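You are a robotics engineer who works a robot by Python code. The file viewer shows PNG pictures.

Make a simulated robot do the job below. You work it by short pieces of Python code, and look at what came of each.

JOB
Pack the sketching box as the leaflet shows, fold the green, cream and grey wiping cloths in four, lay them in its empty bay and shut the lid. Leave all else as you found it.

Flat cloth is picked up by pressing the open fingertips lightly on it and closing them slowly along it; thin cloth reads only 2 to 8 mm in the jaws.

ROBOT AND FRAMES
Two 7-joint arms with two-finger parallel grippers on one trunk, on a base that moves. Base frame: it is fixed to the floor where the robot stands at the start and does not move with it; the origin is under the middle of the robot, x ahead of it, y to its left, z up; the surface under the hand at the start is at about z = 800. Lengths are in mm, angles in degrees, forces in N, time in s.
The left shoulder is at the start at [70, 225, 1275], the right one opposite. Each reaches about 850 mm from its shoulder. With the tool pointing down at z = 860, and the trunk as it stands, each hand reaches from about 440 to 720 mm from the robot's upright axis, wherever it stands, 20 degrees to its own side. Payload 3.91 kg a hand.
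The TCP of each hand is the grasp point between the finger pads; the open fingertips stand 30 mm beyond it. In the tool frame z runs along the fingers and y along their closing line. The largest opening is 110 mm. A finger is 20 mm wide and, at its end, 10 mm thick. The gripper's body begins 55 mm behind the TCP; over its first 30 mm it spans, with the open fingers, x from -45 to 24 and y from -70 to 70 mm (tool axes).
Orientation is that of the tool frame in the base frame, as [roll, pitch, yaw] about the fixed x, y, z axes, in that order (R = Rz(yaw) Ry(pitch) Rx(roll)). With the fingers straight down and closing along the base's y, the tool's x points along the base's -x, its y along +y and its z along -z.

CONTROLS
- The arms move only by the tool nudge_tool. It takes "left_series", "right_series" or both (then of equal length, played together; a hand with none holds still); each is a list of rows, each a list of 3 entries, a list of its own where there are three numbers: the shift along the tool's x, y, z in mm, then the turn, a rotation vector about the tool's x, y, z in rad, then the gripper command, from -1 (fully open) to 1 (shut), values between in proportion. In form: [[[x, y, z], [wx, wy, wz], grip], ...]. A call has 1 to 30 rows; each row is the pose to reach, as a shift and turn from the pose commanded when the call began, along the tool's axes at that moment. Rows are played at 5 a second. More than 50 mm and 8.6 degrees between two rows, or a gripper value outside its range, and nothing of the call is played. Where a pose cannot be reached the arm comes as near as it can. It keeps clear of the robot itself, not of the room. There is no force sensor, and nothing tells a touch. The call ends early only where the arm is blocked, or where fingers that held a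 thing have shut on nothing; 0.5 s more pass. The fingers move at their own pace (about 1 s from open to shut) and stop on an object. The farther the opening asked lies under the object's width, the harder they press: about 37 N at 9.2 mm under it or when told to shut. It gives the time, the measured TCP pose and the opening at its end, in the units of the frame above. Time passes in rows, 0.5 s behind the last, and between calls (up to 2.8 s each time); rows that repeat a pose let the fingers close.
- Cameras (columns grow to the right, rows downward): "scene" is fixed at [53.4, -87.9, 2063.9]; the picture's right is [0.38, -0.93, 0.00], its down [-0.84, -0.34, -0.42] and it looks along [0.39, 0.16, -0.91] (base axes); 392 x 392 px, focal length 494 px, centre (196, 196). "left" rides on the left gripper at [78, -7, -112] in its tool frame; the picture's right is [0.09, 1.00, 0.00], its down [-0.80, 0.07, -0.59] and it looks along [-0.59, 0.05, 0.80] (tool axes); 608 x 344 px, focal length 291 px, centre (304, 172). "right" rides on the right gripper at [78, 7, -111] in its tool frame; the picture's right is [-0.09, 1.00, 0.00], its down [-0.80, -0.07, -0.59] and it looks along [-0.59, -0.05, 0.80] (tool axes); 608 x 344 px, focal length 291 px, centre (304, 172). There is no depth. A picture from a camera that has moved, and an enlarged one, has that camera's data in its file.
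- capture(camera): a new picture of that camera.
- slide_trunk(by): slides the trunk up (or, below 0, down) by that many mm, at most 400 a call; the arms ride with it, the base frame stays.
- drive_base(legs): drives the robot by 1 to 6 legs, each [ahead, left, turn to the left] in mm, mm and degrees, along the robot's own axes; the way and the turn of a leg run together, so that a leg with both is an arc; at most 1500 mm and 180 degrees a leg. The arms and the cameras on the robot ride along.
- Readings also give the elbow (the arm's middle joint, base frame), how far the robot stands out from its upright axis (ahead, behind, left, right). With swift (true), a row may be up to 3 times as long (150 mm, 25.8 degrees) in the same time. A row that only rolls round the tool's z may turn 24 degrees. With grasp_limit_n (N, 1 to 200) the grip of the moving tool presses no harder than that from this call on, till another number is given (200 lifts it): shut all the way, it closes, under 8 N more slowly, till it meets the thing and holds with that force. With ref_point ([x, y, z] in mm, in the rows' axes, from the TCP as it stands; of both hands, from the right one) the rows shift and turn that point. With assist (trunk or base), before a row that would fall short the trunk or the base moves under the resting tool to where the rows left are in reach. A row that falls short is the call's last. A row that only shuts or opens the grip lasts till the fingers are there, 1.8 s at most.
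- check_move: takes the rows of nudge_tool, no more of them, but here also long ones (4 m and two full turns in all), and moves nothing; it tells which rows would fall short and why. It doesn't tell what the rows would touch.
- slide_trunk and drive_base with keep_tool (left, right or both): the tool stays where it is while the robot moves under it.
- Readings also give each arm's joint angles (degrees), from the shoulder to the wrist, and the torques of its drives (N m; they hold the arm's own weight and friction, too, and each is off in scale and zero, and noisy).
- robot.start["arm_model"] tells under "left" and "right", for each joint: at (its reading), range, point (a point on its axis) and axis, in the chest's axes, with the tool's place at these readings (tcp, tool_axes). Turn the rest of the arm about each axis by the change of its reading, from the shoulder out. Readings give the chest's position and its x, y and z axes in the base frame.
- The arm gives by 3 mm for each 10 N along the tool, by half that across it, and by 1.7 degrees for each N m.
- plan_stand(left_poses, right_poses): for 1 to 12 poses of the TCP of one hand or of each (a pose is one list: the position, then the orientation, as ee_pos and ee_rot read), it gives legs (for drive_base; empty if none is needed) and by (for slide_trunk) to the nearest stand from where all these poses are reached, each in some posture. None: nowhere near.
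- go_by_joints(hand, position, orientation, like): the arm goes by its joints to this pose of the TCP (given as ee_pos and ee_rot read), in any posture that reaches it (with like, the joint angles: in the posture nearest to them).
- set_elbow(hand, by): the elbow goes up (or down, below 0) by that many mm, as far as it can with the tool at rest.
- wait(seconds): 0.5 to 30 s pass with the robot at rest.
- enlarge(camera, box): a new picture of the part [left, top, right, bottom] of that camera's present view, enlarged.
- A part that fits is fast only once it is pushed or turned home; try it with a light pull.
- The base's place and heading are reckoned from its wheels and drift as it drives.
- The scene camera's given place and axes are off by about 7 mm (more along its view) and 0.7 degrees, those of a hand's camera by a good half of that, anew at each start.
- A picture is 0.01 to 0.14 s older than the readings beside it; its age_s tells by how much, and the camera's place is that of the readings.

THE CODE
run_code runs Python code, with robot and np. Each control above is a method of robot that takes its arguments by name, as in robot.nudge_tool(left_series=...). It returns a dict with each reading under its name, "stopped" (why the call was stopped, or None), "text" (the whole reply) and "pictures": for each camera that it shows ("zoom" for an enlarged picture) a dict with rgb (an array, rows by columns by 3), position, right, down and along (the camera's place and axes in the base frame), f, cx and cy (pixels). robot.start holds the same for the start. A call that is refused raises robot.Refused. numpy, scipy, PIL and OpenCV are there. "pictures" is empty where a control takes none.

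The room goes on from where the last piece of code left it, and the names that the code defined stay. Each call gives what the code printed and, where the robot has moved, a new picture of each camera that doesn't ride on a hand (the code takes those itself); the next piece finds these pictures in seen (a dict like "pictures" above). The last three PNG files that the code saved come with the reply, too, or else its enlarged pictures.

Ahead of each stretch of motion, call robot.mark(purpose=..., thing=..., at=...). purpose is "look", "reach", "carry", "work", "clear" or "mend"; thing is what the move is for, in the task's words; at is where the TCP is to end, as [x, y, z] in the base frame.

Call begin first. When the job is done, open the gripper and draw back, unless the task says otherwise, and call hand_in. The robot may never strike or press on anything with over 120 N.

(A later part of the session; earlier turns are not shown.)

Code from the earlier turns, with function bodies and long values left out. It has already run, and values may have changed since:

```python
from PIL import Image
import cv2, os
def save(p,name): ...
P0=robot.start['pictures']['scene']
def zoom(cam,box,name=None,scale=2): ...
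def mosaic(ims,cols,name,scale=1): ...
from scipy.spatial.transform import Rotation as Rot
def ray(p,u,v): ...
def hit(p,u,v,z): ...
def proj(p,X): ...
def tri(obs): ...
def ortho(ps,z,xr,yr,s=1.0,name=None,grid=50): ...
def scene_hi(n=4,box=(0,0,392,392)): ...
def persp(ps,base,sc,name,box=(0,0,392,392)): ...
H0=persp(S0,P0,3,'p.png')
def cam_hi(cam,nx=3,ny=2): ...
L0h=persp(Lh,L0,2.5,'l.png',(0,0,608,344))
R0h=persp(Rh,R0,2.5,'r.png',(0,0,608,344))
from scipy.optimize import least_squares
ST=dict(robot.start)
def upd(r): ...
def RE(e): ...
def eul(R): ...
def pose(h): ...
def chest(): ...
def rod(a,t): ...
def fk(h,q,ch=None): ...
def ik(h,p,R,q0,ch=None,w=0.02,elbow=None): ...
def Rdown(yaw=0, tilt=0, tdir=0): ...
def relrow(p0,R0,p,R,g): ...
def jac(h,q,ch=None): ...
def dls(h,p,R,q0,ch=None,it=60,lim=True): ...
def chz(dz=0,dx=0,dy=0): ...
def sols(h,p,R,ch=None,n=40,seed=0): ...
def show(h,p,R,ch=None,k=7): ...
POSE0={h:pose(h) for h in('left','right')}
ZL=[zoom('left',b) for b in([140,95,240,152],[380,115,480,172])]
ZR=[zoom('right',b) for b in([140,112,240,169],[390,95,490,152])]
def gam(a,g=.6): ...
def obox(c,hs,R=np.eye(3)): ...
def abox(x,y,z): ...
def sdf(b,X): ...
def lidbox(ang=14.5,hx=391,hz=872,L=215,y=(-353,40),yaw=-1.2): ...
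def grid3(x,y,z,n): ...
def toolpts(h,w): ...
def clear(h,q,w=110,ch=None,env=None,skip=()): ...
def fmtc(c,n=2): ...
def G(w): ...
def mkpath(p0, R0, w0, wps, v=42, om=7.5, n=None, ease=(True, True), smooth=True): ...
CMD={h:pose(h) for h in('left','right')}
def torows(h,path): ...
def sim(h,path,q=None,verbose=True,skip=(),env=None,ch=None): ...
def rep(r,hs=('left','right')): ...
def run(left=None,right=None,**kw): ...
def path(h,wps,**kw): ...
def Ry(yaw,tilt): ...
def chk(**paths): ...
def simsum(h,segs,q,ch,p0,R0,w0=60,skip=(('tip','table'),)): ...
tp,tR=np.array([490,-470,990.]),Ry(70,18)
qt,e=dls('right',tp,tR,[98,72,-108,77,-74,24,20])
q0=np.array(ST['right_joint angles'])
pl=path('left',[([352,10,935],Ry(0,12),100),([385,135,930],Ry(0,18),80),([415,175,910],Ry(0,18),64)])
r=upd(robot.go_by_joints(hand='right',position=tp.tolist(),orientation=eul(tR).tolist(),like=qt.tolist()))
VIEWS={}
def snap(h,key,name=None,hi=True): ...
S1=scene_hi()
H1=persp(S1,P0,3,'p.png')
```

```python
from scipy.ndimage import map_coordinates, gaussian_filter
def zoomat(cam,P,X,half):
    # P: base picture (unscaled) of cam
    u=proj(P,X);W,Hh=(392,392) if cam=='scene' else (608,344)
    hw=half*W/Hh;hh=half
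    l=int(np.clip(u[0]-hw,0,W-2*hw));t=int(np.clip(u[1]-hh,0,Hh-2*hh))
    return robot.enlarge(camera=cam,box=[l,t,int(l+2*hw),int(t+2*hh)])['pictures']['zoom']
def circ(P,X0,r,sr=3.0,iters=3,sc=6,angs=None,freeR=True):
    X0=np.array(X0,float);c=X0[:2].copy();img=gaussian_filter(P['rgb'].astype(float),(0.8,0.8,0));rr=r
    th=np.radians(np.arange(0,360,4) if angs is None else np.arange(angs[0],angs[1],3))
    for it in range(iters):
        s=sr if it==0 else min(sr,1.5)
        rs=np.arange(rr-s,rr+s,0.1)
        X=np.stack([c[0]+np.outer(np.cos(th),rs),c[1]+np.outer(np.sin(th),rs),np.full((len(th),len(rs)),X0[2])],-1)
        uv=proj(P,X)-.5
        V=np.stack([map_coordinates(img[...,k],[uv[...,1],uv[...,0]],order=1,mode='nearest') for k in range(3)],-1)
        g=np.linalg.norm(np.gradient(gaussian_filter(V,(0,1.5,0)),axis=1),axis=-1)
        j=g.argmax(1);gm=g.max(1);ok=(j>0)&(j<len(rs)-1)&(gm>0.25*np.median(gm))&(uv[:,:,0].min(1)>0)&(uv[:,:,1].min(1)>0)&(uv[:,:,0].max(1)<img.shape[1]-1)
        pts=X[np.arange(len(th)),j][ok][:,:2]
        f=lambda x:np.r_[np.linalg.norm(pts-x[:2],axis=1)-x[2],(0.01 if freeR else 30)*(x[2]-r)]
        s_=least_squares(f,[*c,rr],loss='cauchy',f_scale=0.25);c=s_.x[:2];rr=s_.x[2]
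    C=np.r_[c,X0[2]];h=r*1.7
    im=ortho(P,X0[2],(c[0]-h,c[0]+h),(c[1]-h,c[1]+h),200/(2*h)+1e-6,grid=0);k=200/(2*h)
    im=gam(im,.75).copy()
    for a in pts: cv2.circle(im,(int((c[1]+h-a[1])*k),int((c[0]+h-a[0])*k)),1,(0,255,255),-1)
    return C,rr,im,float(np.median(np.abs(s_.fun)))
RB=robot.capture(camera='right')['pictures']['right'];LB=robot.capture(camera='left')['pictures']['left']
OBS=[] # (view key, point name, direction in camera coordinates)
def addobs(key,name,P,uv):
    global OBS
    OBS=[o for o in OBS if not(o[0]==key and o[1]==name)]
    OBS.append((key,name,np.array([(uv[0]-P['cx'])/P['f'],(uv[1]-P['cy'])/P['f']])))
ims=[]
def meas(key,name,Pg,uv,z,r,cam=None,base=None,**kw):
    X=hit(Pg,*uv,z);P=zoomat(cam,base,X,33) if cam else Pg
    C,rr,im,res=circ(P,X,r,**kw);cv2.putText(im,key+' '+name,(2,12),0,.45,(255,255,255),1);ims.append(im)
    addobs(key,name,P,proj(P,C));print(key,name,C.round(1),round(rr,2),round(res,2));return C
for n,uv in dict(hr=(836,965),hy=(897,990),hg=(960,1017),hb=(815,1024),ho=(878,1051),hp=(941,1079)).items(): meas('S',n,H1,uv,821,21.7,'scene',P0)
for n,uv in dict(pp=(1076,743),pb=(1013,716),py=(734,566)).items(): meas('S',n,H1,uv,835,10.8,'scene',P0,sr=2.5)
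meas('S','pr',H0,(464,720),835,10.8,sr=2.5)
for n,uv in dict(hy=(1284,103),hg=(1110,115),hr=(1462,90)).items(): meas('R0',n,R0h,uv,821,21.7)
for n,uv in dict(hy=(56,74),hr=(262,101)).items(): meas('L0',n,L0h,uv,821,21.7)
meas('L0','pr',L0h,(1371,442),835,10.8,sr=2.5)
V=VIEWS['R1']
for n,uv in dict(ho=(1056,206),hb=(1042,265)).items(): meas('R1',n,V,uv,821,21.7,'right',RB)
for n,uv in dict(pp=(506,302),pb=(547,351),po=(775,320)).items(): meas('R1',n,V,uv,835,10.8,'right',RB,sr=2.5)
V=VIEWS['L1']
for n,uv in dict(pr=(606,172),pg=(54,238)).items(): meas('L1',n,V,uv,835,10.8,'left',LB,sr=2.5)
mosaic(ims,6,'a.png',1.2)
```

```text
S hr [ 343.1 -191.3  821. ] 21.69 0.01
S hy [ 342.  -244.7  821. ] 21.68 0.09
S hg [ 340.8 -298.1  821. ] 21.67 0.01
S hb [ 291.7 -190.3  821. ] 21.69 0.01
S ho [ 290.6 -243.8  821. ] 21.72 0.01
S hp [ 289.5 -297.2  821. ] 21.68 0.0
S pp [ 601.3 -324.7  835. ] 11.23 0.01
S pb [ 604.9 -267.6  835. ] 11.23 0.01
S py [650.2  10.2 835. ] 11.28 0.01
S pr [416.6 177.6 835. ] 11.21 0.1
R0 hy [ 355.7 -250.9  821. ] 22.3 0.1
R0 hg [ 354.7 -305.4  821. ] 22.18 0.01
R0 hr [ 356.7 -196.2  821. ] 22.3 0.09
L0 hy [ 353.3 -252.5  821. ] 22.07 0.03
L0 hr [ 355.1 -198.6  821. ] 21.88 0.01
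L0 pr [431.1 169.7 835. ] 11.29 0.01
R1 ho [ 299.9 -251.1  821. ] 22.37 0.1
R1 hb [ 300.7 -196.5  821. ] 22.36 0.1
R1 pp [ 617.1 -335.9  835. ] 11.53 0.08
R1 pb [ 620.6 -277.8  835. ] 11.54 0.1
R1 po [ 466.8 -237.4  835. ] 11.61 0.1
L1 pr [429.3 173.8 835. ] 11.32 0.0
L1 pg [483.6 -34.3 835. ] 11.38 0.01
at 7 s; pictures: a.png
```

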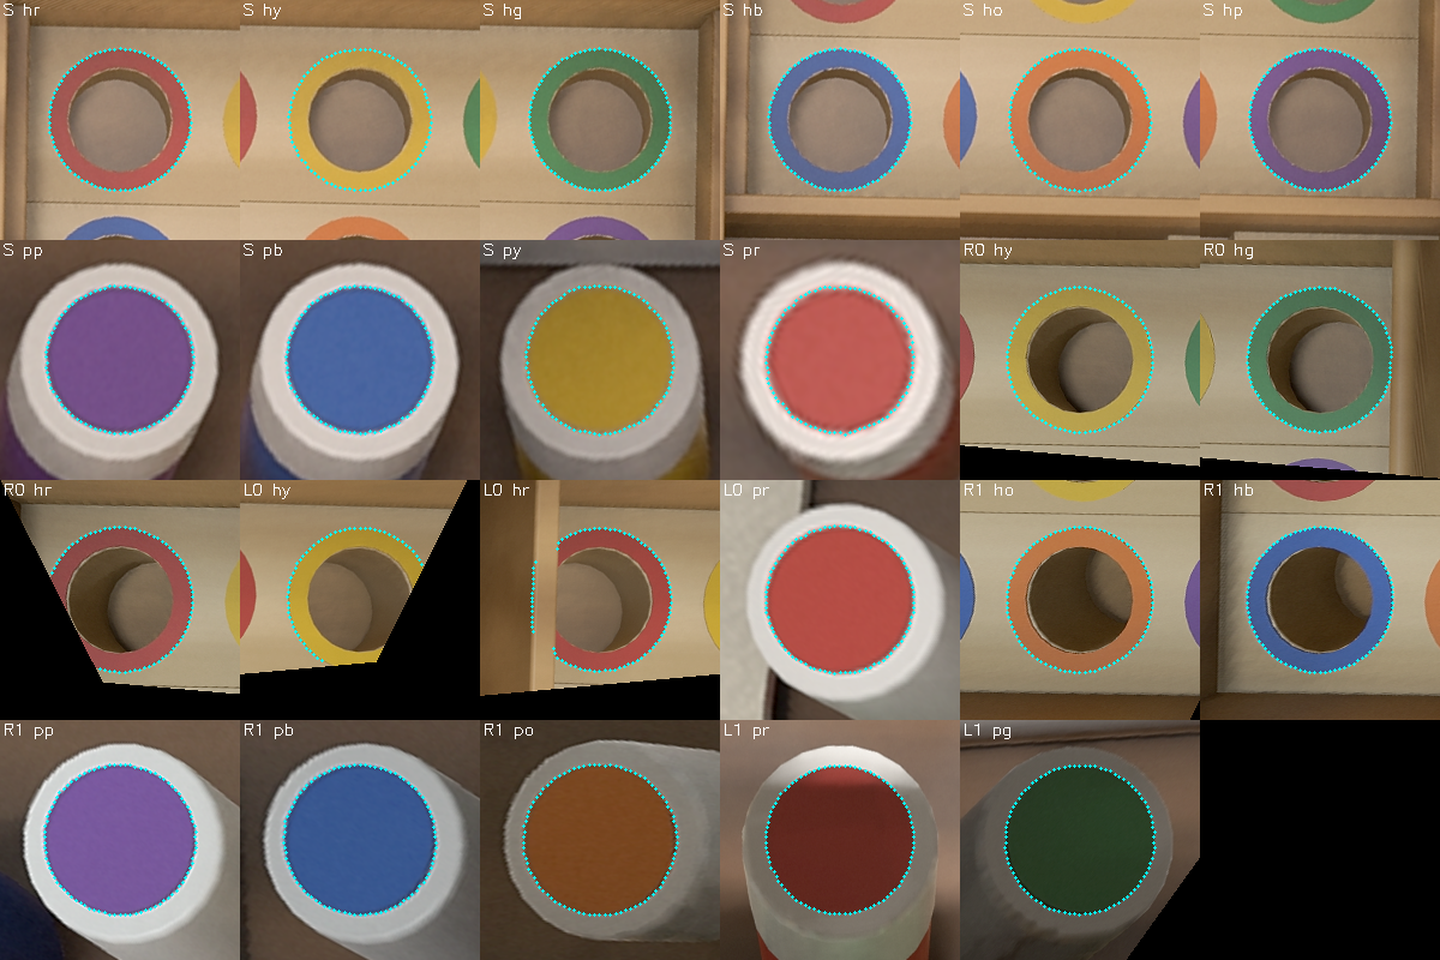

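```python
ANG={}
def meas(key,name,Pg,uv,z,r,cam=None,base=None,X=None,**kw):
    if X is None: X=hit(Pg,*uv,z)
    P=zoomat(cam,base,X,33 if cam=='scene' else 40) if cam else Pg
    C,rr,im,res=circ(P,X,r,**kw);cv2.putText(im,key+' '+name,(2,12),0,.45,(255,255,255),1);ims.append(im)
    addobs(key,name,P,proj(P,C));ANG[key,name]=rr/np.linalg.norm(C-P['position']);print(key,name,C.round(1),round(rr,2),round(res,2));return C
_m='''S hr 343.1 -191.3 821 21.69;S hg 340.8 -298.1 821 21.67;S hb 291.7 -190.3 821 21.69;S hp 289.5 -297.2 821 21.68;S pp 601.3 -324.7 835 11.23;S pb 604.9 -267.6 835 11.23;S py 650.2 10.2 835 11.28;R0 hy 355.7 -250.9 821 22.3;R0 hg 354.7 -305.4 821 22.18;R0 hr 356.7 -196.2 821 22.3;L0 hy 353.3 -252.5 821 22.07;L0 hr 355.1 -198.6 821 21.88;L0 pr 431.1 169.7 835 11.29;R1 ho 299.9 -251.1 821 22.37;R1 hb 300.7 -196.5 821 22.36;R1 pp 617.1 -335.9 835 11.53;R1 pb 620.6 -277.8 835 11.54;R1 po 466.8 -237.4 835 11.61;L1 pr 429.3 173.8 835 11.32;L1 pg 483.6 -34.3 835 11.38'''
for l in _m.split(';'):
    a=l.split();P=P0 if a[0]=='S' else VIEWS[a[0]];ANG[a[0],a[1]]=float(a[5])/np.linalg.norm(np.array(a[2:5],float)-P['position'])
# hand-picked points
for k,P,d in(('S',H0,dict(m_cream=(406,736),m_h1=(934.5,941),m_h2=(982.5,961))),('S',H1,dict(m_green=(538,825.5),m_h3=(659,827),m_h4=(704.5,846),m_pal1=(947,661),m_pal2=(762,607))),
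   ('L0',L0h,dict(m_cream=(1472,353),m_green=(1144,245),m_h3=(871,374),m_h4=(724,358))),('R0',R0h,dict(m_h1=(1312,284),m_h2=(1171,292))),
   ('L1',VIEWS['L1'],dict(m_cream=(758,72))),('R1',VIEWS['R1'],dict(m_pal1=(547,372)))):
    for n,uv in d.items():
        if n!='m_pal2': addobs(k,n,P,uv)
def nd(P,u,v): return np.array([(u-P['cx'])/P['f'],(v-P['cy'])/P['f']])
FING=[('left',(1,-1),nd(ZL[0],483/1.25,82/1.25)),('left',(-1,-1),nd(ZL[0],508/1.25,316/1.25)),('left',(1,1),nd(ZL[1],230/1.25,79/1.25)),('left',(-1,1),nd(ZL[1],149/1.25,298/1.25)),
 ('right',(1,-1),nd(ZR[0],470/1.25,91/1.25)),('right',(-1,-1),nd(ZR[0],544/1.25,318/1.25)),('right',(1,1),nd(ZR[1],176/1.25,91/1.25)),('right',(-1,1),nd(ZR[1],142/1.25,337/1.25))]
SCR=[('left',j,nd(L0h,*uv)) for j,uv in zip((-2,-1,1,2),((330.5,547),(547.5,562),(1045,595),(1237,608)))]+[('right',j,nd(R0h,*uv)) for j,uv in zip((-2,-1,1,2),((289.5,615.5),(493.5,605),(1017.5,576),(1246,563)))]
def camR(P):
    U,_,Vt=np.linalg.svd(np.array([P['right'],P['down'],P['along']]).T);return U@Vt
NOM={}
for h in('left','right'):
    vs=[v for v in VIEWS.values() if v['hand']==h]
    NOM[h]=(np.mean([v['pose'][1].T@(v['position']-v['pose'][0]) for v in vs],0),Rot.from_matrix([v['pose'][1].T@camR(v) for v in vs]).mean().as_matrix())
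CAL={'scene':np.zeros(6),'left':np.zeros(6),'right':np.zeros(6)};PTS={};VD={}
def corr(P,c,d):
    R=camR(P);return np.array(P['position'])+R@d[:3],R@Rot.from_rotvec(d[3:]*np.pi/180).as_matrix()
def fix(P,cam=None):
    cam=cam or P.get('hand','scene');o,R=corr(P,cam,CAL[cam]);q=dict(P);q.update(position=o,right=R[:,0],down=R[:,1],along=R[:,2]);return q
def BA(verbose=True):
    names=sorted(set(o[1] for o in OBS));keys=sorted(set(o[0] for o in OBS if o[0]!='S'))
    def vw(k): return P0 if k=='S' else VIEWS[k]
    for n in names:
        if n not in PTS:
            ob=[(dict(fix(vw(o[0])),f=1,cx=0,cy=0),*o[2]) for o in OBS if o[1]==n]
            PTS[n]=tri(ob)[0] if len(ob)>1 else hit(*ob[0],835)
    x0=np.r_[CAL['scene'],CAL['left'],CAL['right'],[822,838,21.8,11.3, 10,55,30, 24,-62,30,55],np.zeros(6*len(keys)),np.concatenate([PTS[n] for n in names])]
    RC={k:(np.array(vw(k)['position']),camR(vw(k))) for k in keys+['S']}
    def f(x,lab=False):
        cal=dict(scene=x[:6],left=x[6:12],right=x[12:18]);g=x[18:29];vd=x[29:29+6*len(keys)].reshape(-1,6);X=dict(zip(names,x[29+6*len(keys):].reshape(-1,3)))
        e=[x[:3]/[7,7,12],x[3:6]/.7,x[6:9]/3,x[9:12]/.4,x[12:15]/3,x[15:18]/.4,(g[4:]-[10,55,30,24,-62,30,55])/[.5,.4,.5,1,20,20,20],(vd/[.5,.5,.5,.1,.1,.1]).ravel()]
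        cams={};L=[]
        for k in RC:
            d=cal['scene'] if k=='S' else cal[VIEWS[k]['hand']]+vd[keys.index(k)]
            o,R=RC[k];cams[k]=(o+R@d[:3],R@rod(d[3:]/(np.linalg.norm(d[3:])+1e-12),np.radians(np.linalg.norm(d[3:]))))
        for k,n,m in OBS:
            o,R=cams[k];v=R.T@(X[n]-o);dist=np.linalg.norm(v);sg=(1.0 if n[0]=='m' else .15)
            r_=(v[:2]/v[2]-m)*v[2];e.append(r_/sg);L.append((k,n,r_.round(2)))
            if (k,n) in ANG and n[0] in'hp': e.append([(ANG[k,n]*dist-g[2 if n[0]=='h' else 3])/.08])
        for n in names:
            if n[0] in'hp': e.append([(X[n][2]-g[0 if n[0]=='h' else 1])/.1])
        if 'm_cream' in X: e.append([(X['m_cream'][2]-X['m_green'][2])/1])
        for h,s,m in FING+SCR:
            t=np.array([s[0]*g[4],s[1]*g[5],g[6]]) if isinstance(s,tuple) else np.array([g[7],np.sign(s)*g[8+abs(s)],g[8]])
            o,R=NOM[h];d=cal[h];v=(R@Rot.from_rotvec(d[3:]*np.pi/180).as_matrix()).T@(t-o-R@d[:3]);r_=(v[:2]/v[2]-m)*v[2];e.append(r_/(.25 if isinstance(s,tuple) else .12));L.append((h,s,r_.round(2)))
        return L if lab else np.concatenate(e)
    s=least_squares(f,x0,loss='soft_l1',f_scale=2);x=s.x
    CAL.update(scene=x[:6],left=x[6:12],right=x[12:18]);PTS.update(zip(names,x[29+6*len(keys):].reshape(-1,3)));VD.update(zip(keys,x[29:29+6*len(keys)].reshape(-1,6)))
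    sd=np.sqrt(np.diag(np.linalg.inv(s.jac.T@s.jac)))
    if verbose:
        print('cost',s.cost);print({k:v.round(2) for k,v in CAL.items()});print('g',x[18:29].round(2),sd[18:20].round(2))
        for n,d in zip(names,sd[29+6*len(keys):].reshape(-1,3)): print(n,PTS[n].round(1),d.round(1))
        print({k:v.round(2).tolist() for k,v in VD.items()})
        print([l for l in f(x,True) if np.abs(l[2]).max()>.35])
np.set_printoptions(suppress=True,linewidth=160)
BA()
```

```text
cost 22.980273503486018
{'scene': array([  2.27, -10.84,  -6.55,   0.04,   0.4 ,  -0.21]), 'left': array([-3.08,  0.5 , -0.37, -0.26,  0.45, -0.48]), 'right': array([-0.57,  0.09,  2.73, -0.02, -0.3 , -0.13])}
g [820.98 834.29  21.99  11.46   9.54  55.3   29.96  23.22 -63.24  24.97  45.49] [0.95 0.92]
hb [ 306.1 -199.5  821. ] [0.6 0.5 1. ]
hg [ 355.9 -308.4  821. ] [0.6 0.4 1. ]
ho [ 305.  -253.5  821. ] [0.6 0.5 0.9]
hp [ 304.  -307.5  821. ] [0.7 0.5 1. ]
hr [ 358.1 -200.5  821. ] [0.6 0.4 0.9]
hy [ 357.  -254.4  821. ] [0.6 0.4 1. ]
m_cream [408.7 221.1 802. ] [1.1 1.2 1.7]
m_green [378.8  78.7 801.9] [1.1 1.1 1.9]
m_h1 [ 393.6 -262.8  872.4] [1.1 0.9 1.9]
m_h2 [ 392.7 -302.9  872.7] [1.2 0.9 2.2]
m_h3 [397.2 -23.3 873.3] [2.1 1.  4.3]
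m_h4 [397.5 -63.8 870.6] [2.3 0.9 4.9]
m_pal1 [ 664.6 -209.9  801.8] [1.4 1.1 1.8]
pb [ 623.4 -277.7  834.3] [0.7 0.5 0.9]
pg [489.3 -38.5 834.3] [1.1 1.1 0.9]
po [ 470.  -238.3  834.3] [0.6 0.8 0.9]
pp [ 620.  -335.5  834.3] [0.7 0.5 0.9]
pr [431.5 171.9 834.3] [0.8 0.6 0.9]
py [668.2   3.3 834.3] [0.8 0.6 0.9]
{'L0': [0.04, -0.02, -0.11, -0.01, 0.06, 0.04], 'L1': [-0.07, -0.13, 0.08, 0.02, 0.01, 0.03], 'R0': [0.08, 0.17, -0.05, -0.01, 0.03, 0.05], 'R1': [0.05, -0.12, 0.0, 0.01, -0.01, -0.05]}
[('S', 'm_cream', array([0.22, 0.58])), ('S', 'm_h1', array([-0.4 ,  0.55])), ('S', 'm_h2', array([-0.52,  0.65])), ('S', 'm_green', array([ 0.53, -0.38])), ('S', 'm_h3', array([-0.48,  0.08])), ('S', 'm_h4', array([-0.48, -0.2 ])), ('S', 'm_pal1', array([-0.66,  1.19])), ('L0', 'm_cream', array([-0.27,  0.37])), ('L0', 'm_green', array([ 0.4 , -0.41])), ('L0', 'm_h3', array([-0.44,  0.18])), ('L0', 'm_h4', array([-0.53, -0.07])), ('R0', 'm_h1', array([-0.12,  0.64])), ('R0', 'm_h2', array([-0.18,  0.79])), ('L1', 'm_cream', array([0.65, 0.1 ])), ('R1', 'm_pal1', array([-1.22,  0.61])), ('left', (-1, -1), array([0.02, 0.46]))]
at 7 s; pictures: none, as the robot has not moved
```

```python
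def fs(ps): return [fix(p,'scene') for p in ps]
H1c=fix(H1,'scene')
# lid: side edges lie at constant y
for nm,top,bot in(('left',(641,651),(607.5,803)),('right',(1148,853),(1046,983))):
    b=hit(H1c,*bot,876);print(nm,'bot',b.round(1))
    for z in(1040,1060,1070,1080,1090): print('   ',z,hit(H1c,*top,z).round(1))
print('tab',[hit(H1c,*uv,1080).round() for uv in((857,716),(935,748),(851,734),(931,766))])
print('boxcorner',hit(H1c,1040,990,868).round(1),hit(H1c,603,809,868).round(1))
print('wall',hit(H1c,1170,711,800).round(),hit(H1c,720,542,800).round(), hit(fix(VIEWS['R1']),325,212,800).round())
for z in(1130,1150,1170): print(z,'shelf',hit(H1c,686,565,z).round(),hit(H1c,783,331,z).round(),hit(H1c,102,352,z).round())
R1h=dict(persp(cam_hi('right',4,4),RB,3,None,(0,0,608,344)),hand='right');L1h=dict(persp(cam_hi('left',4,4),LB,3,None,(0,0,608,344)),hand='left')
ortho(fix(R1h),826,(380,700),(-400,-100),3,'o.png',grid=20)
z=zoomat('left',LB,[431,172,817],45);zc=fix(z,'left');im=gam(z['rgb']).copy()
def drawcirc(im,P,C,r,col=(0,255,255),R=np.eye(3),n=48):
    th=np.linspace(0,2*np.pi,n,endpoint=False)
    for u in proj(P,np.array(C)+np.stack([r*np.cos(th),r*np.sin(th),0*th],-1)@R.T):
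        if np.abs(u).max()<1e4: cv2.circle(im,(int(u[0]),int(u[1])),1,col,-1)
c=PTS['pr']
drawcirc(im,zc,c,15);drawcirc(im,zc,[*c[:2],824],15,(255,255,0));drawcirc(im,zc,[*c[:2],800],14,(0,255,0))
mosaic([im],1,'a.png',2)
```

```text
left bot [399.5  23.2 876. ]
    1040 [ 472.5   28.9 1040. ]
    1060 [ 464.6   26.6 1060. ]
    1070 [ 460.6   25.5 1070. ]
    1080 [ 456.6   24.4 1080. ]
    1090 [ 452.6   23.3 1090. ]
right bot [ 395.1 -354.2  876. ]
    1040 [ 465.5 -361.6 1040. ]
    1060 [ 457.7 -356.3 1060. ]
    1070 [ 453.8 -353.6 1070. ]
    1080 [ 449.9 -351.  1080. ]
    1090 [ 446.  -348.3 1090. ]
tab [array([ 469., -136., 1080.]), array([ 467., -194., 1080.]), array([ 454., -136., 1080.]), array([ 453., -195., 1080.])]
boxcorner [ 390.2 -352.9  868. ] [395.5  25.5 868. ]
wall [ 697. -413.  800.] [702.  27. 800.] [ 694. -421.  800.]
1130 shelf [ 510.   13. 1130.] [ 724.   15. 1130.] [ 509.  484. 1130.]
1150 shelf [ 500.   11. 1150.] [ 710.   13. 1150.] [ 499.  472. 1150.]
1170 shelf [ 491.    9. 1170.] [ 696.   10. 1170.] [ 490.  460. 1170.]
at 7 s; pictures: o.png, a.png
```

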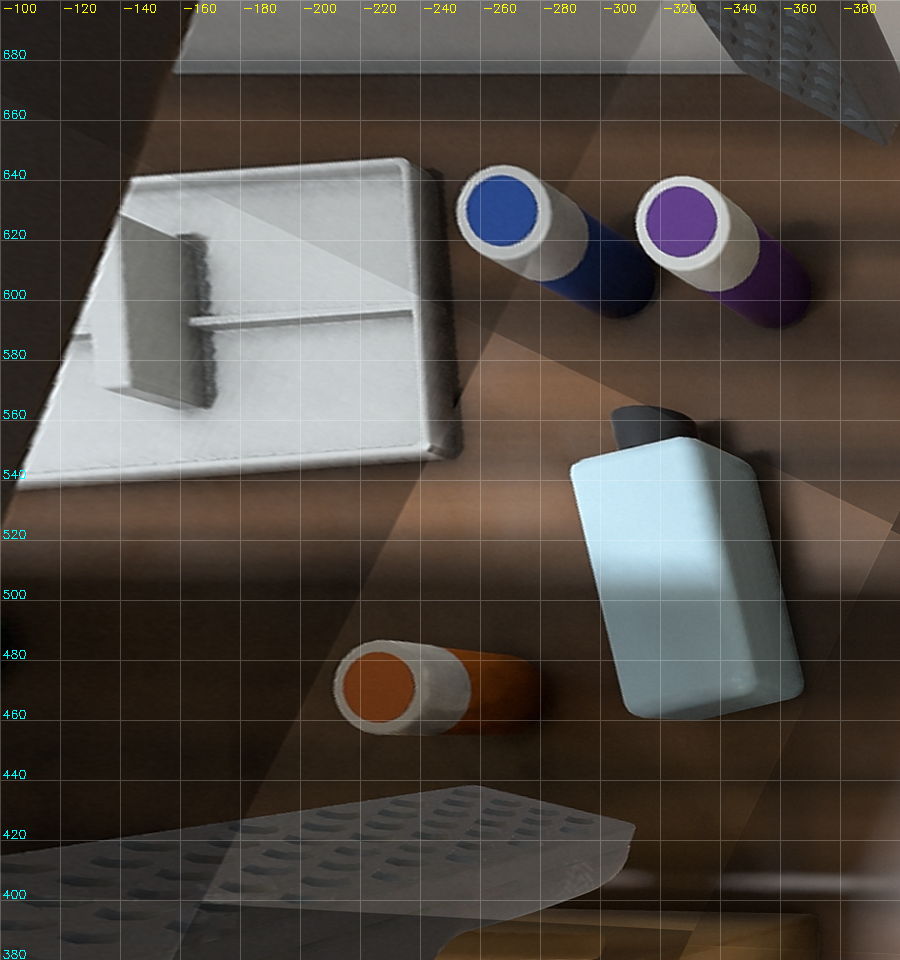

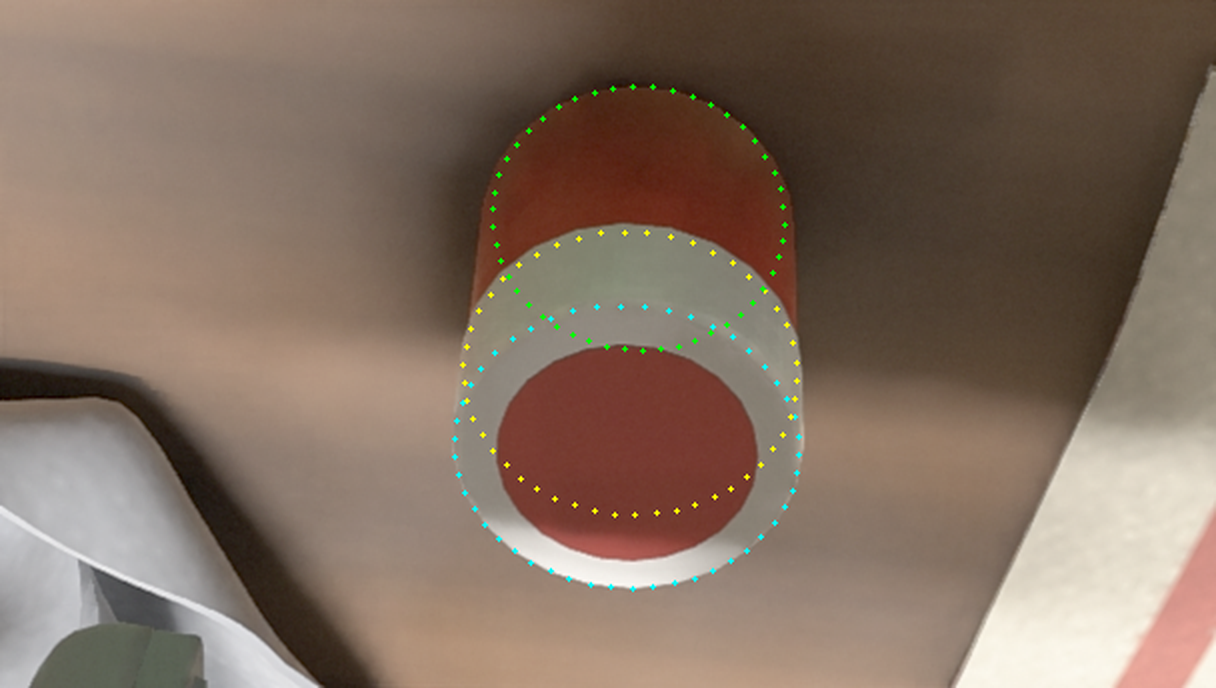

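```python
Rb=Rot.from_euler('z',-0.9,degrees=True).as_matrix()
BO=(PTS['hy']+PTS['ho'])/2;BO[2]=0
def bbox(x,y,z):
    b=abox(x,y,z);return obox(BO+Rb@b[0],b[1],Rb)
def lidb(ang):
    R=Rb@rod([0,1,0],np.radians(ang));return obox(BO+Rb@[66,89.5,874]+R@[4,0,106],[5,189.5,107],R)
def tabb(ang):
    R=Rb@rod([0,1,0],np.radians(ang));return obox(BO+Rb@[66,89.5,874]+R@[4,0,222],[8,31,12],R)
ENV=dict(lid=lidb(16),tab=tabb(16),table=abox((90,700),(-1200,1200),(760,800)),wall=abox((696,800),(-1200,1200),(700,2000)),
 shelf=abox((490,700),(8,470),(1138,1168)),leaf=abox((505,700),(30,470),(1150,1500)),
 bw=bbox((52.5,61),(-100,279),(800,869)),fw=bbox((-144,-135.5),(-100,279),(800,869)),rw=bbox((-144,61),(-100,-91.5),(800,869)),lw=bbox((-144,61),(270.5,279),(800,869)),
 dv=bbox((-136,53),(91,97),(800,867)),dx=bbox((-58,-52),(-92,92),(800,845)),l1=bbox((-52,53),(-92,-84),(800,845)),l2=bbox((-52,53),(84,92),(800,845)),ins=bbox((-52,53),(-92,92),(800,821)))
for n in('pp','pb','po','pg','py','pr'): ENV[n]=obox([*PTS[n][:2],817],[14,14,17])
ENV['bottle']=obox([506,-324,813],[44,21,13],Rot.from_euler('z',13,degrees=True).as_matrix())
ENV['bcap']=obox([557,-312,813],[8,10,11],Rot.from_euler('z',13,degrees=True).as_matrix())
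ENV['pal']=obox([610,-121,805],[50,90,5],Rot.from_euler('z',4,degrees=True).as_matrix())
ENV['palh']=obox([610,-121,815],[28,6,15],Rot.from_euler('z',4,degrees=True).as_matrix())
im=H1c['rgb'].copy()
for n,b in ENV.items():
    if n in('table','wall','leaf'):continue
    C=b[0]+(grid3((-1,1),(-1,1),(-1,1),(2,2,2))*b[1])@b[2].T;U=proj(H1c,C).astype(int)
    for i in range(8):
        for j in range(i):
            if bin(i^j).count('1')==1: cv2.line(im,tuple(map(int,U[i])),tuple(map(int,U[j])),(0,255,255),1)
Image.fromarray(im[480:,500:]).resize((1352,1392)).save('a.png')
def gpos(top,R,depth=4,tz=22): # TCP so that the pad point tz along the fingers lies depth under the top
    return np.array(top)-[0,0,depth]-R[:,2]*tz
def search(h,n,yaws,tilts,ch=None,w=46,nn=12):
    res=[]
    for yaw in yaws:
        for t in tilts:
            R=Ry(yaw,t);p=gpos(PTS[n],R);env={k:v for k,v in ENV.items() if k not in(n,'table')}
            ss=sols(h,p,R,ch,n=nn)
            for q,pts in ss:
                c=clear(h,q,w,ch,env=env);res.append((c[0][0],yaw,t,q.round().astype(int),pts[3].round().astype(int),fmtc(c,3)))
    res.sort(key=lambda a:-a[0]);seen_=set()
    for a in res:
        if (a[1],a[2]) not in seen_ and len(seen_)<9: seen_.add((a[1],a[2]));print(n,*a[1:])
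search('right','po',(90,120,150,180),(10,20,30))
search('right','pg',(90,120,150,180),(10,20,30))
search('right','py',(0,30,60,90),(15,25,35))
```

```text
po 180 30 [ 89 -10 145  55  65  51  48] [ 368 -186 1256] fore-lid:25 fore-tab:27 fing-bottle:28
po 180 20 [  77   30 -104   62  -84   10  -58] [ 332 -357 1212] w6-lid:21 fore-lid:23 w5-tab:28
po 150 30 [  76   28 -107   49  -84   29  -42] [ 334 -349 1205] body-lid:15 fore-lid:17 fing-bottle:31
po 150 20 [ 69  38 -89  65 -84   7 -34] [ 304 -392 1189] body-lid:3 fore-lid:12 w6-lid:12
po 120 30 [ 58  43 -72  62 -84  11 -16] [ 271 -415 1160] fore-lid:-11 body-lid:-1 w6-lid:6
po 120 20 [ 54  45 -65  73 -84  -3  -9] [ 257 -424 1150] w6-lid:-14 fore-lid:-9 body-lid:-4
po 180 10 [ 68  40 -86  76 -84  -8 -54] [ 296 -400 1185] w6-lid:-15 w5-tab:7 roll-lid:10
po 150 10 [  96   37 -132   86  -53   17  -11] [ 320 -392 1287] w6-lid:-15 w5-lid:-10 w5-tab:-8
po 120 10 [  98   40 -135   90  -47   15   20] [ 307 -408 1294] w6-lid:-27 w5-lid:-15 roll-lid:-4
pg 150 30 [  86    2 -133   50  -54   52   -3] [ 368 -220 1239] fore-tab:6 fore-lid:22 w5-lid:26
pg 150 20 [  89    6 -129   63  -53   36    3] [ 370 -241 1258] w5-lid:3 fore-tab:13 body-lid:18
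pg 180 20 [  86   -5 -131   49  -66   39  -33] [ 366 -182 1243] w5-shelf:-4 fore-shelf:3 w5-lid:11
pg 180 10 [ 71   8 -90  56 -84  -7 -42] [ 354 -245 1178] w5-shelf:-4 fore-tab:-1 w6-lid:4
pg 150 10 [ 68  13 -85  62 -82  -9 -13] [ 346 -273 1167] fore-tab:-9 body-lid:-1 w6-lid:-0
pg 120 20 [ 75  21 -99  70 -65  10  19] [ 346 -314 1197] fore-tab:-10 body-lid:-5 w5-tab:4
pg 120 10 [  91   13 -125   78  -49   16   39] [ 366 -275 1269] w5-lid:-13 w6-lid:-6 body-lid:-3
pg 120 30 [  86   20 -124   71  -41   34   30] [ 357 -309 1244] fore-tab:-15 w5-tab:-14 w5-lid:-7
pg 90 10 [  98   11 -137   86  -35   14   78] [ 366 -266 1305] w6-lid:-19 w5-lid:-19 fore-lid:-7
py 0 15 [ 73 -23 115   8  51  28 -92] [ 339 -125 1186] w5-shelf:-12 body-wall:4 w5-leaf:11
py 30 25 [  81    2 -119   48  -38    2  113] [ 365 -219 1218] body-wall:-14 tip-wall:1 fing-wall:3
py 30 35 [  78   11 -116   60  -28   -9  110] [ 360 -264 1207] fore-tab:-26 fore-lid:-6 body-wall:-1
py 30 15 [  72  -20 -123    3  -54   23  100] [ 329 -105 1181] body-wall:-28 w5-shelf:-6 fore-shelf:-1
py 0 35 [ 63   6 -86  54 -40 -42 115] [ 339 -237 1143] fore-lid:-29 fore-tab:-27 w5-lid:2
py 60 35 [  74   11 -108   46  -31   15   74] [ 355 -263 1190] body-wall:-29 fore-tab:-17 fing-wall:-9
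py 0 25 [ 57   0 -62  42 -46 -49  95] [ 328 -207 1122] fore-tab:-29 fore-lid:-28 tip-pal:12
py 60 25 [  73    0 -101   30  -48   13   63] [ 357 -207 1187] body-wall:-37 fing-wall:-11 tip-wall:-7
py 60 15 [ 51 -21   7  29  22 -69 -71] [ 302 -117 1117] body-wall:-45 fore-lid:-38 fing-wall:-12
at 7 s; pictures: a.png
```

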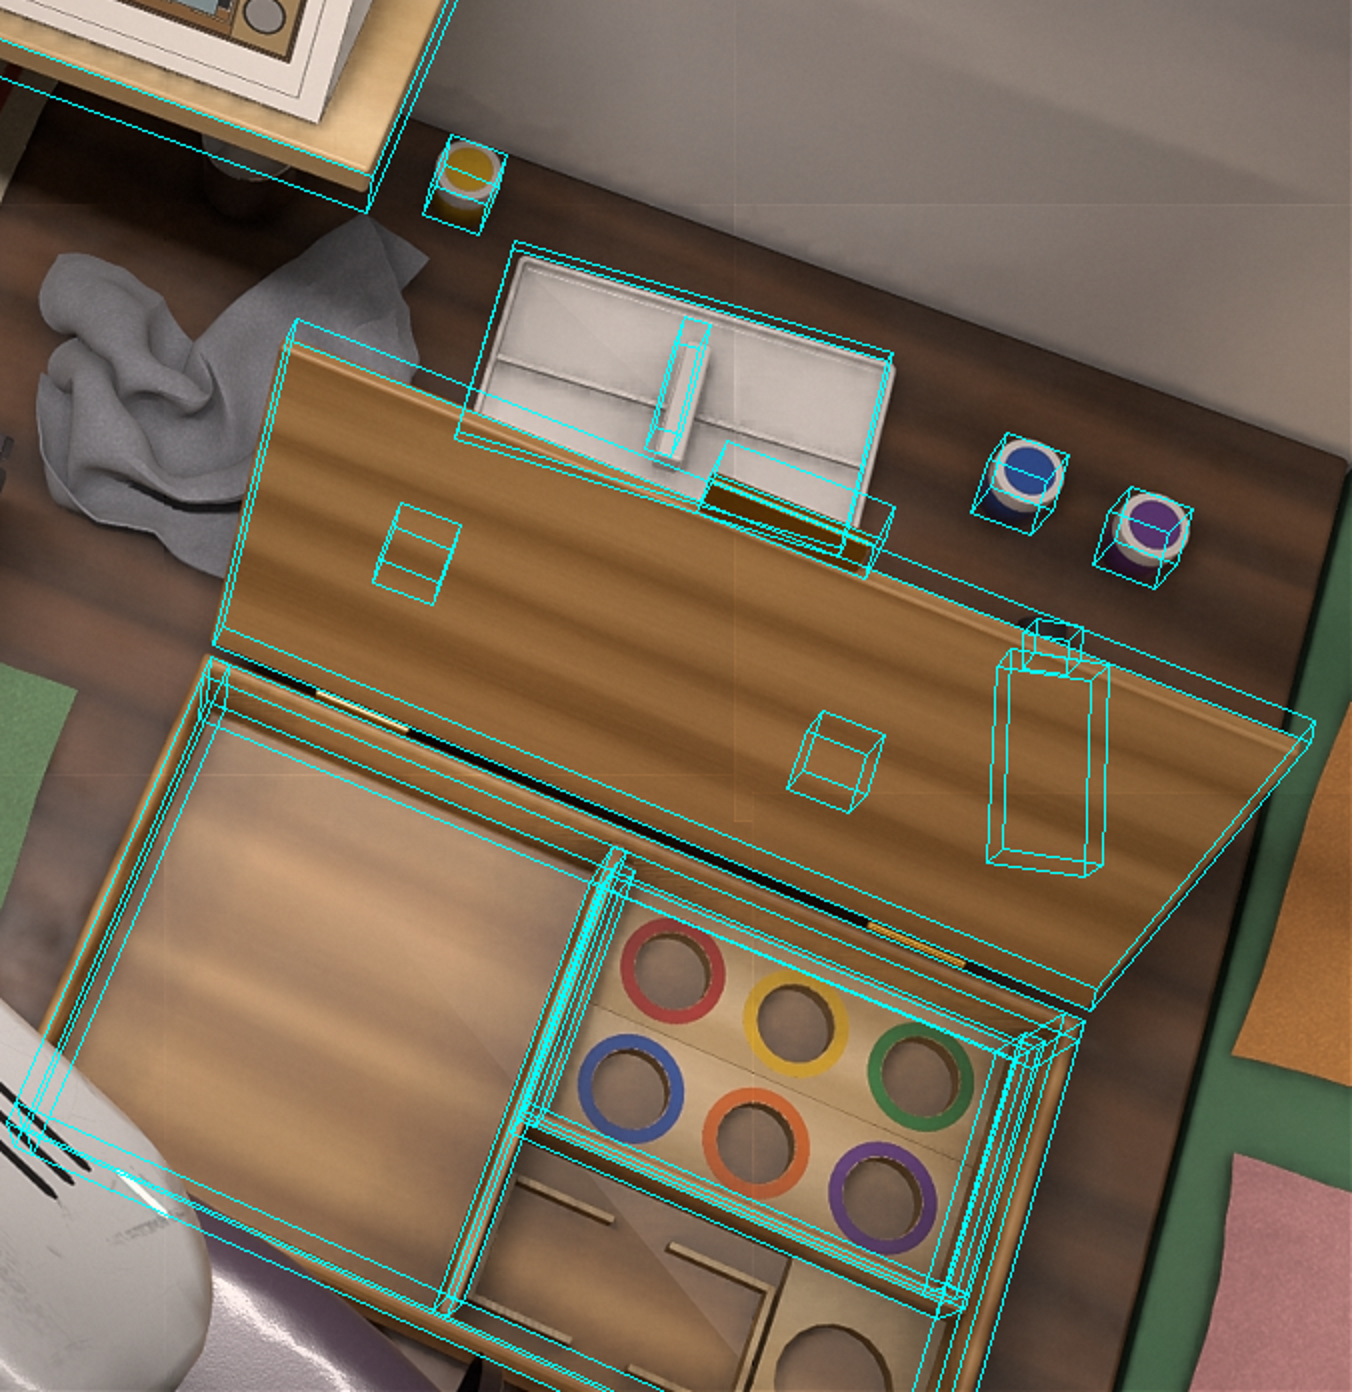

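```python
z=zoom('right',[520,180,608,320]);mosaic([gam(z['rgb'])],1,'a.png',2.5);print(z['rgb'].shape)
z=zoom('scene',[0,330,62,392]);mosaic([gam(z['rgb'])],1,'b.png',2)
for dy in(0,-120,-200):
    print('dy',dy)
    search('left','pg',(-90,-110,-130,-160),(10,20,30),chz(0,0,dy),nn=6)
    search('left','py',(-30,-15,0),(15,25,35),chz(0,0,dy),nn=6)
```

```text
(344, 608, 3)
dy 0
pg -160 20 [  44  -21   13   32  -75 -105  -73] [ 281  121 1088] fore-lid:12 body-lid:26 w6-lid:29
pg -90 30 [ 31   5 -27  69 -81 -44  16] [ 239  244 1027] body-lid:-4 w6-lid:5 roll-lid:7
pg -110 30 [ 47   8 -47  55 -83 -24   6] [ 299  253 1082] body-lid:-5 w5-shelf:14 w6-lid:23
pg -130 30 [ 62   0 -68  35 -84  -3 -12] [ 340  209 1143] fore-shelf:-6 w5-shelf:1 fore-leaf:8
pg -110 20 [ 53   8 -58  59 -81 -25  16] [ 314  250 1102] w5-shelf:-8 body-lid:-5 w6-lid:-4
pg -160 10 [  29  -22   -3   58  -56 -104  -89] [ 221  113 1041] fore-lid:-11 w6-lid:-5 w5-lid:-2
pg -130 20 [ 61   2 -69  46 -83 -14  -4] [ 337  220 1136] w5-shelf:-14 fore-shelf:-10 w5-leaf:-2
pg -130 10 [  25  -21   -1   63  -60 -102  -58] [ 208  115 1032] w6-lid:-15 body-lid:-4 fore-lid:-2
pg -90 20 [ 50  14 -62  70 -75 -27  38] [ 303  279 1093] w6-lid:-19 w5-shelf:-8 body-lid:-5
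py -30 35 [ 25 -20  -1  63   5 -57 -31] [ 208  125 1028] body-wall:-1 tip-wall:0 fing-wall:6
py -30 25 [ 33 -16  -8  55   5 -66 -21] [ 243  141 1045] body-wall:-14 tip-wall:1 fing-wall:3
py -15 15 [ 44 -20 -10  39  24 -69 -19] [ 279  120 1087] fore-lid:-21 body-wall:-13 tip-wall:8
py -30 15 [ 46 -23   0  36  30 -66 -45] [ 283  110 1098] body-wall:-28 fore-lid:-20 fing-wall:1
py -15 35 [ 25 -22  -6  61  24 -51 -28] [ 204  109 1033] fore-lid:-32 w5-lid:-25 tip-wall:7
py 0 15 [  74  -21 -135   10  -53   23  141] [ 332  107 1188] fore-shelf:-32 w5-shelf:-17 fore-leaf:-14
py -15 25 [ 34 -23  -6  51  30 -60 -30] [ 241  109 1057] fore-lid:-35 w5-lid:-1 body-wall:2
py 0 25 [ 36 -23 -12  46  38 -57 -16] [ 249  105 1066] fore-lid:-40 w5-lid:-3 tip-pal:12
py 0 35 [ 28 -23 -13  55  37 -47 -17] [ 215  104 1042] fore-lid:-43 w5-lid:-29 tip-pal:13
dy -120
pg -90 30 [ 32  25 -32  77 -83 -26  18] [ 230  223 1050] body-lid:-4 w6-lid:5 roll-lid:7
pg -110 30 [ 48  26 -51  65 -84 -10   4] [ 283  222 1098] body-lid:-5 w5-shelf:5 w5-leaf:17
pg -110 20 [ 50  26 -57  70 -84 -18  12] [ 291  220 1106] w5-shelf:-12 w6-lid:-5 body-lid:-5
pg -130 30 [  26  -23   26   70  -29 -114 -110] [ 208   -4 1032] fore-lid:-20 w5-lid:1 body-lid:11
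pg -90 20 [ 44  29 -53  80 -79 -23  31] [ 266  239 1091] w6-lid:-22 w5-shelf:-10 body-lid:-5
pg -130 10 [ 66  23 -83  71 -79 -10   5] [ 331  206 1163] fore-shelf:-23 w5-shelf:-23 w6-lid:-10
pg -110 10 [ 58  25 -70  74 -82 -20  21] [ 310  215 1132] w5-shelf:-25 w6-lid:-21 fore-shelf:-13
pg -160 30 [ 79 -12 146  27  84  44  99] [ 357   53 1201] fore-shelf:-26 fore-leaf:-11 fore-lid:19
pg -90 10 [   9  -11   -8   91    3 -100  -83] [136  47 988] w5-lid:-31 w6-lid:-21 fore-lid:-16
py -30 35 [ 23 -10  10  69 -17 -62 -21] [ 205   57 1011] body-wall:-1 tip-wall:0 fing-wall:6
py -15 35 [ 20  -5  -4  73  -5 -59  -5] [ 193   78 1003] fore-lid:-13 w5-lid:-13 tip-wall:7
py -30 25 [ 29  -6   3  63 -16 -70 -14] [ 233   73 1025] body-wall:-14 tip-wall:1 fing-wall:3
py -15 15 [ 36  -5  -6  56  -6 -77  -1] [ 260   76 1044] fore-lid:-17 body-wall:-13 tip-wall:8
py 0 35 [ 25   9 -27  72  -6 -60  33] [ 214  141 1014] w5-lid:-24 fore-lid:-16 tip-pal:13
py 0 15 [ 36  -4 -12  56  -4 -77  16] [ 262   82 1045] fore-lid:-24 body-wall:4 tip-pal:12
py -30 15 [ 39  -2  -4  51 -30 -75   4] [ 274   94 1055] body-wall:-28 fing-wall:1 tip-wall:1
py -15 25 [ 27 -10  -2  66   9 -69 -19] [ 223   55 1022] fore-lid:-36 w5-lid:-3 body-wall:2
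py 0 25 [ 32 -22   7  60  44 -57 -43] [ 236   -4 1051] fore-lid:-37 w5-lid:6 tip-pal:12
dy -200
pg -90 30 [ 32  36 -32  77 -83 -17  13] [ 217  192 1073] body-lid:-4 w6-lid:4 roll-lid:7
pg -110 20 [ 52  36 -61  73 -82 -10   6] [ 274  190 1128] w5-shelf:-15 w6-lid:-7 body-lid:-5
pg -110 30 [  25  -23   41   79  -34 -114 -102] [ 205  -80 1028] fore-lid:-19 w5-lid:-18 body-lid:-5
pg -130 10 [ 63  34 -77  75 -81 -11  -3] [ 303  177 1160] w5-shelf:-23 fore-shelf:-22 w6-lid:-12
pg -90 20 [ 39  37 -44  80 -82 -21  23] [ 238  195 1092] w6-lid:-25 w5-shelf:-11 body-lid:-5
pg -110 10 [ 56  36 -68  78 -82 -17  15] [ 285  187 1140] w5-shelf:-26 w6-lid:-23 fore-shelf:-13
pg -160 10 [ 69  30 -86  71 -82  -6 -30] [ 323  157 1178] fore-shelf:-30 w5-shelf:-15 fore-leaf:-12
pg -160 20 [ 95 -20 144  66  61  33  65] [ 356  -67 1284] fore-shelf:-33 w5-shelf:-13 fore-leaf:-11
pg -90 10 [   9  -11    7   94  -10 -102  -85] [134 -31 987] w5-lid:-33 w6-lid:-20 fore-lid:-17
py -30 35 [ 25  -7  21  68 -27 -64 -23] [ 215   -3 1014] fore-lid:-4 body-wall:-1 tip-wall:0
py -30 25 [ 30  -1  12  62 -30 -70 -11] [ 238   26 1026] body-wall:-14 fore-lid:-5 tip-wall:1
py 0 25 [  95  -22  146   67   25    2 -147] [ 353  -77 1284] fore-shelf:-20 w5-shelf:-5 fore-leaf:5
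py -15 15 [ 35   2   1  57 -23 -77   6] [ 260   35 1042] fore-lid:-23 body-wall:-13 tip-wall:8
py -30 15 [ 39   4   3  51 -37 -75   2] [ 273   46 1055] body-wall:-28 fore-lid:-4 fing-wall:1
py -15 35 [  94  -20  146   72   28  -15 -164] [ 356  -67 1281] fore-shelf:-28 fore-leaf:-2 w5-lid:-2
py 0 15 [ 50 -20  30  45  60 -53 -71] [ 299  -67 1104] fore-lid:-33 body-wall:4 tip-pal:12
py 0 35 [ 22 -18  13  74  24 -54 -38] [ 198  -62 1018] fore-lid:-36 w5-lid:-24 tip-pal:13
py -15 25 [ 27  -4   7  68  -6 -70 -15] [ 222    7 1017] fore-lid:-39 w5-lid:-2 body-wall:2
at 7 s; pictures: a.png, b.png
```

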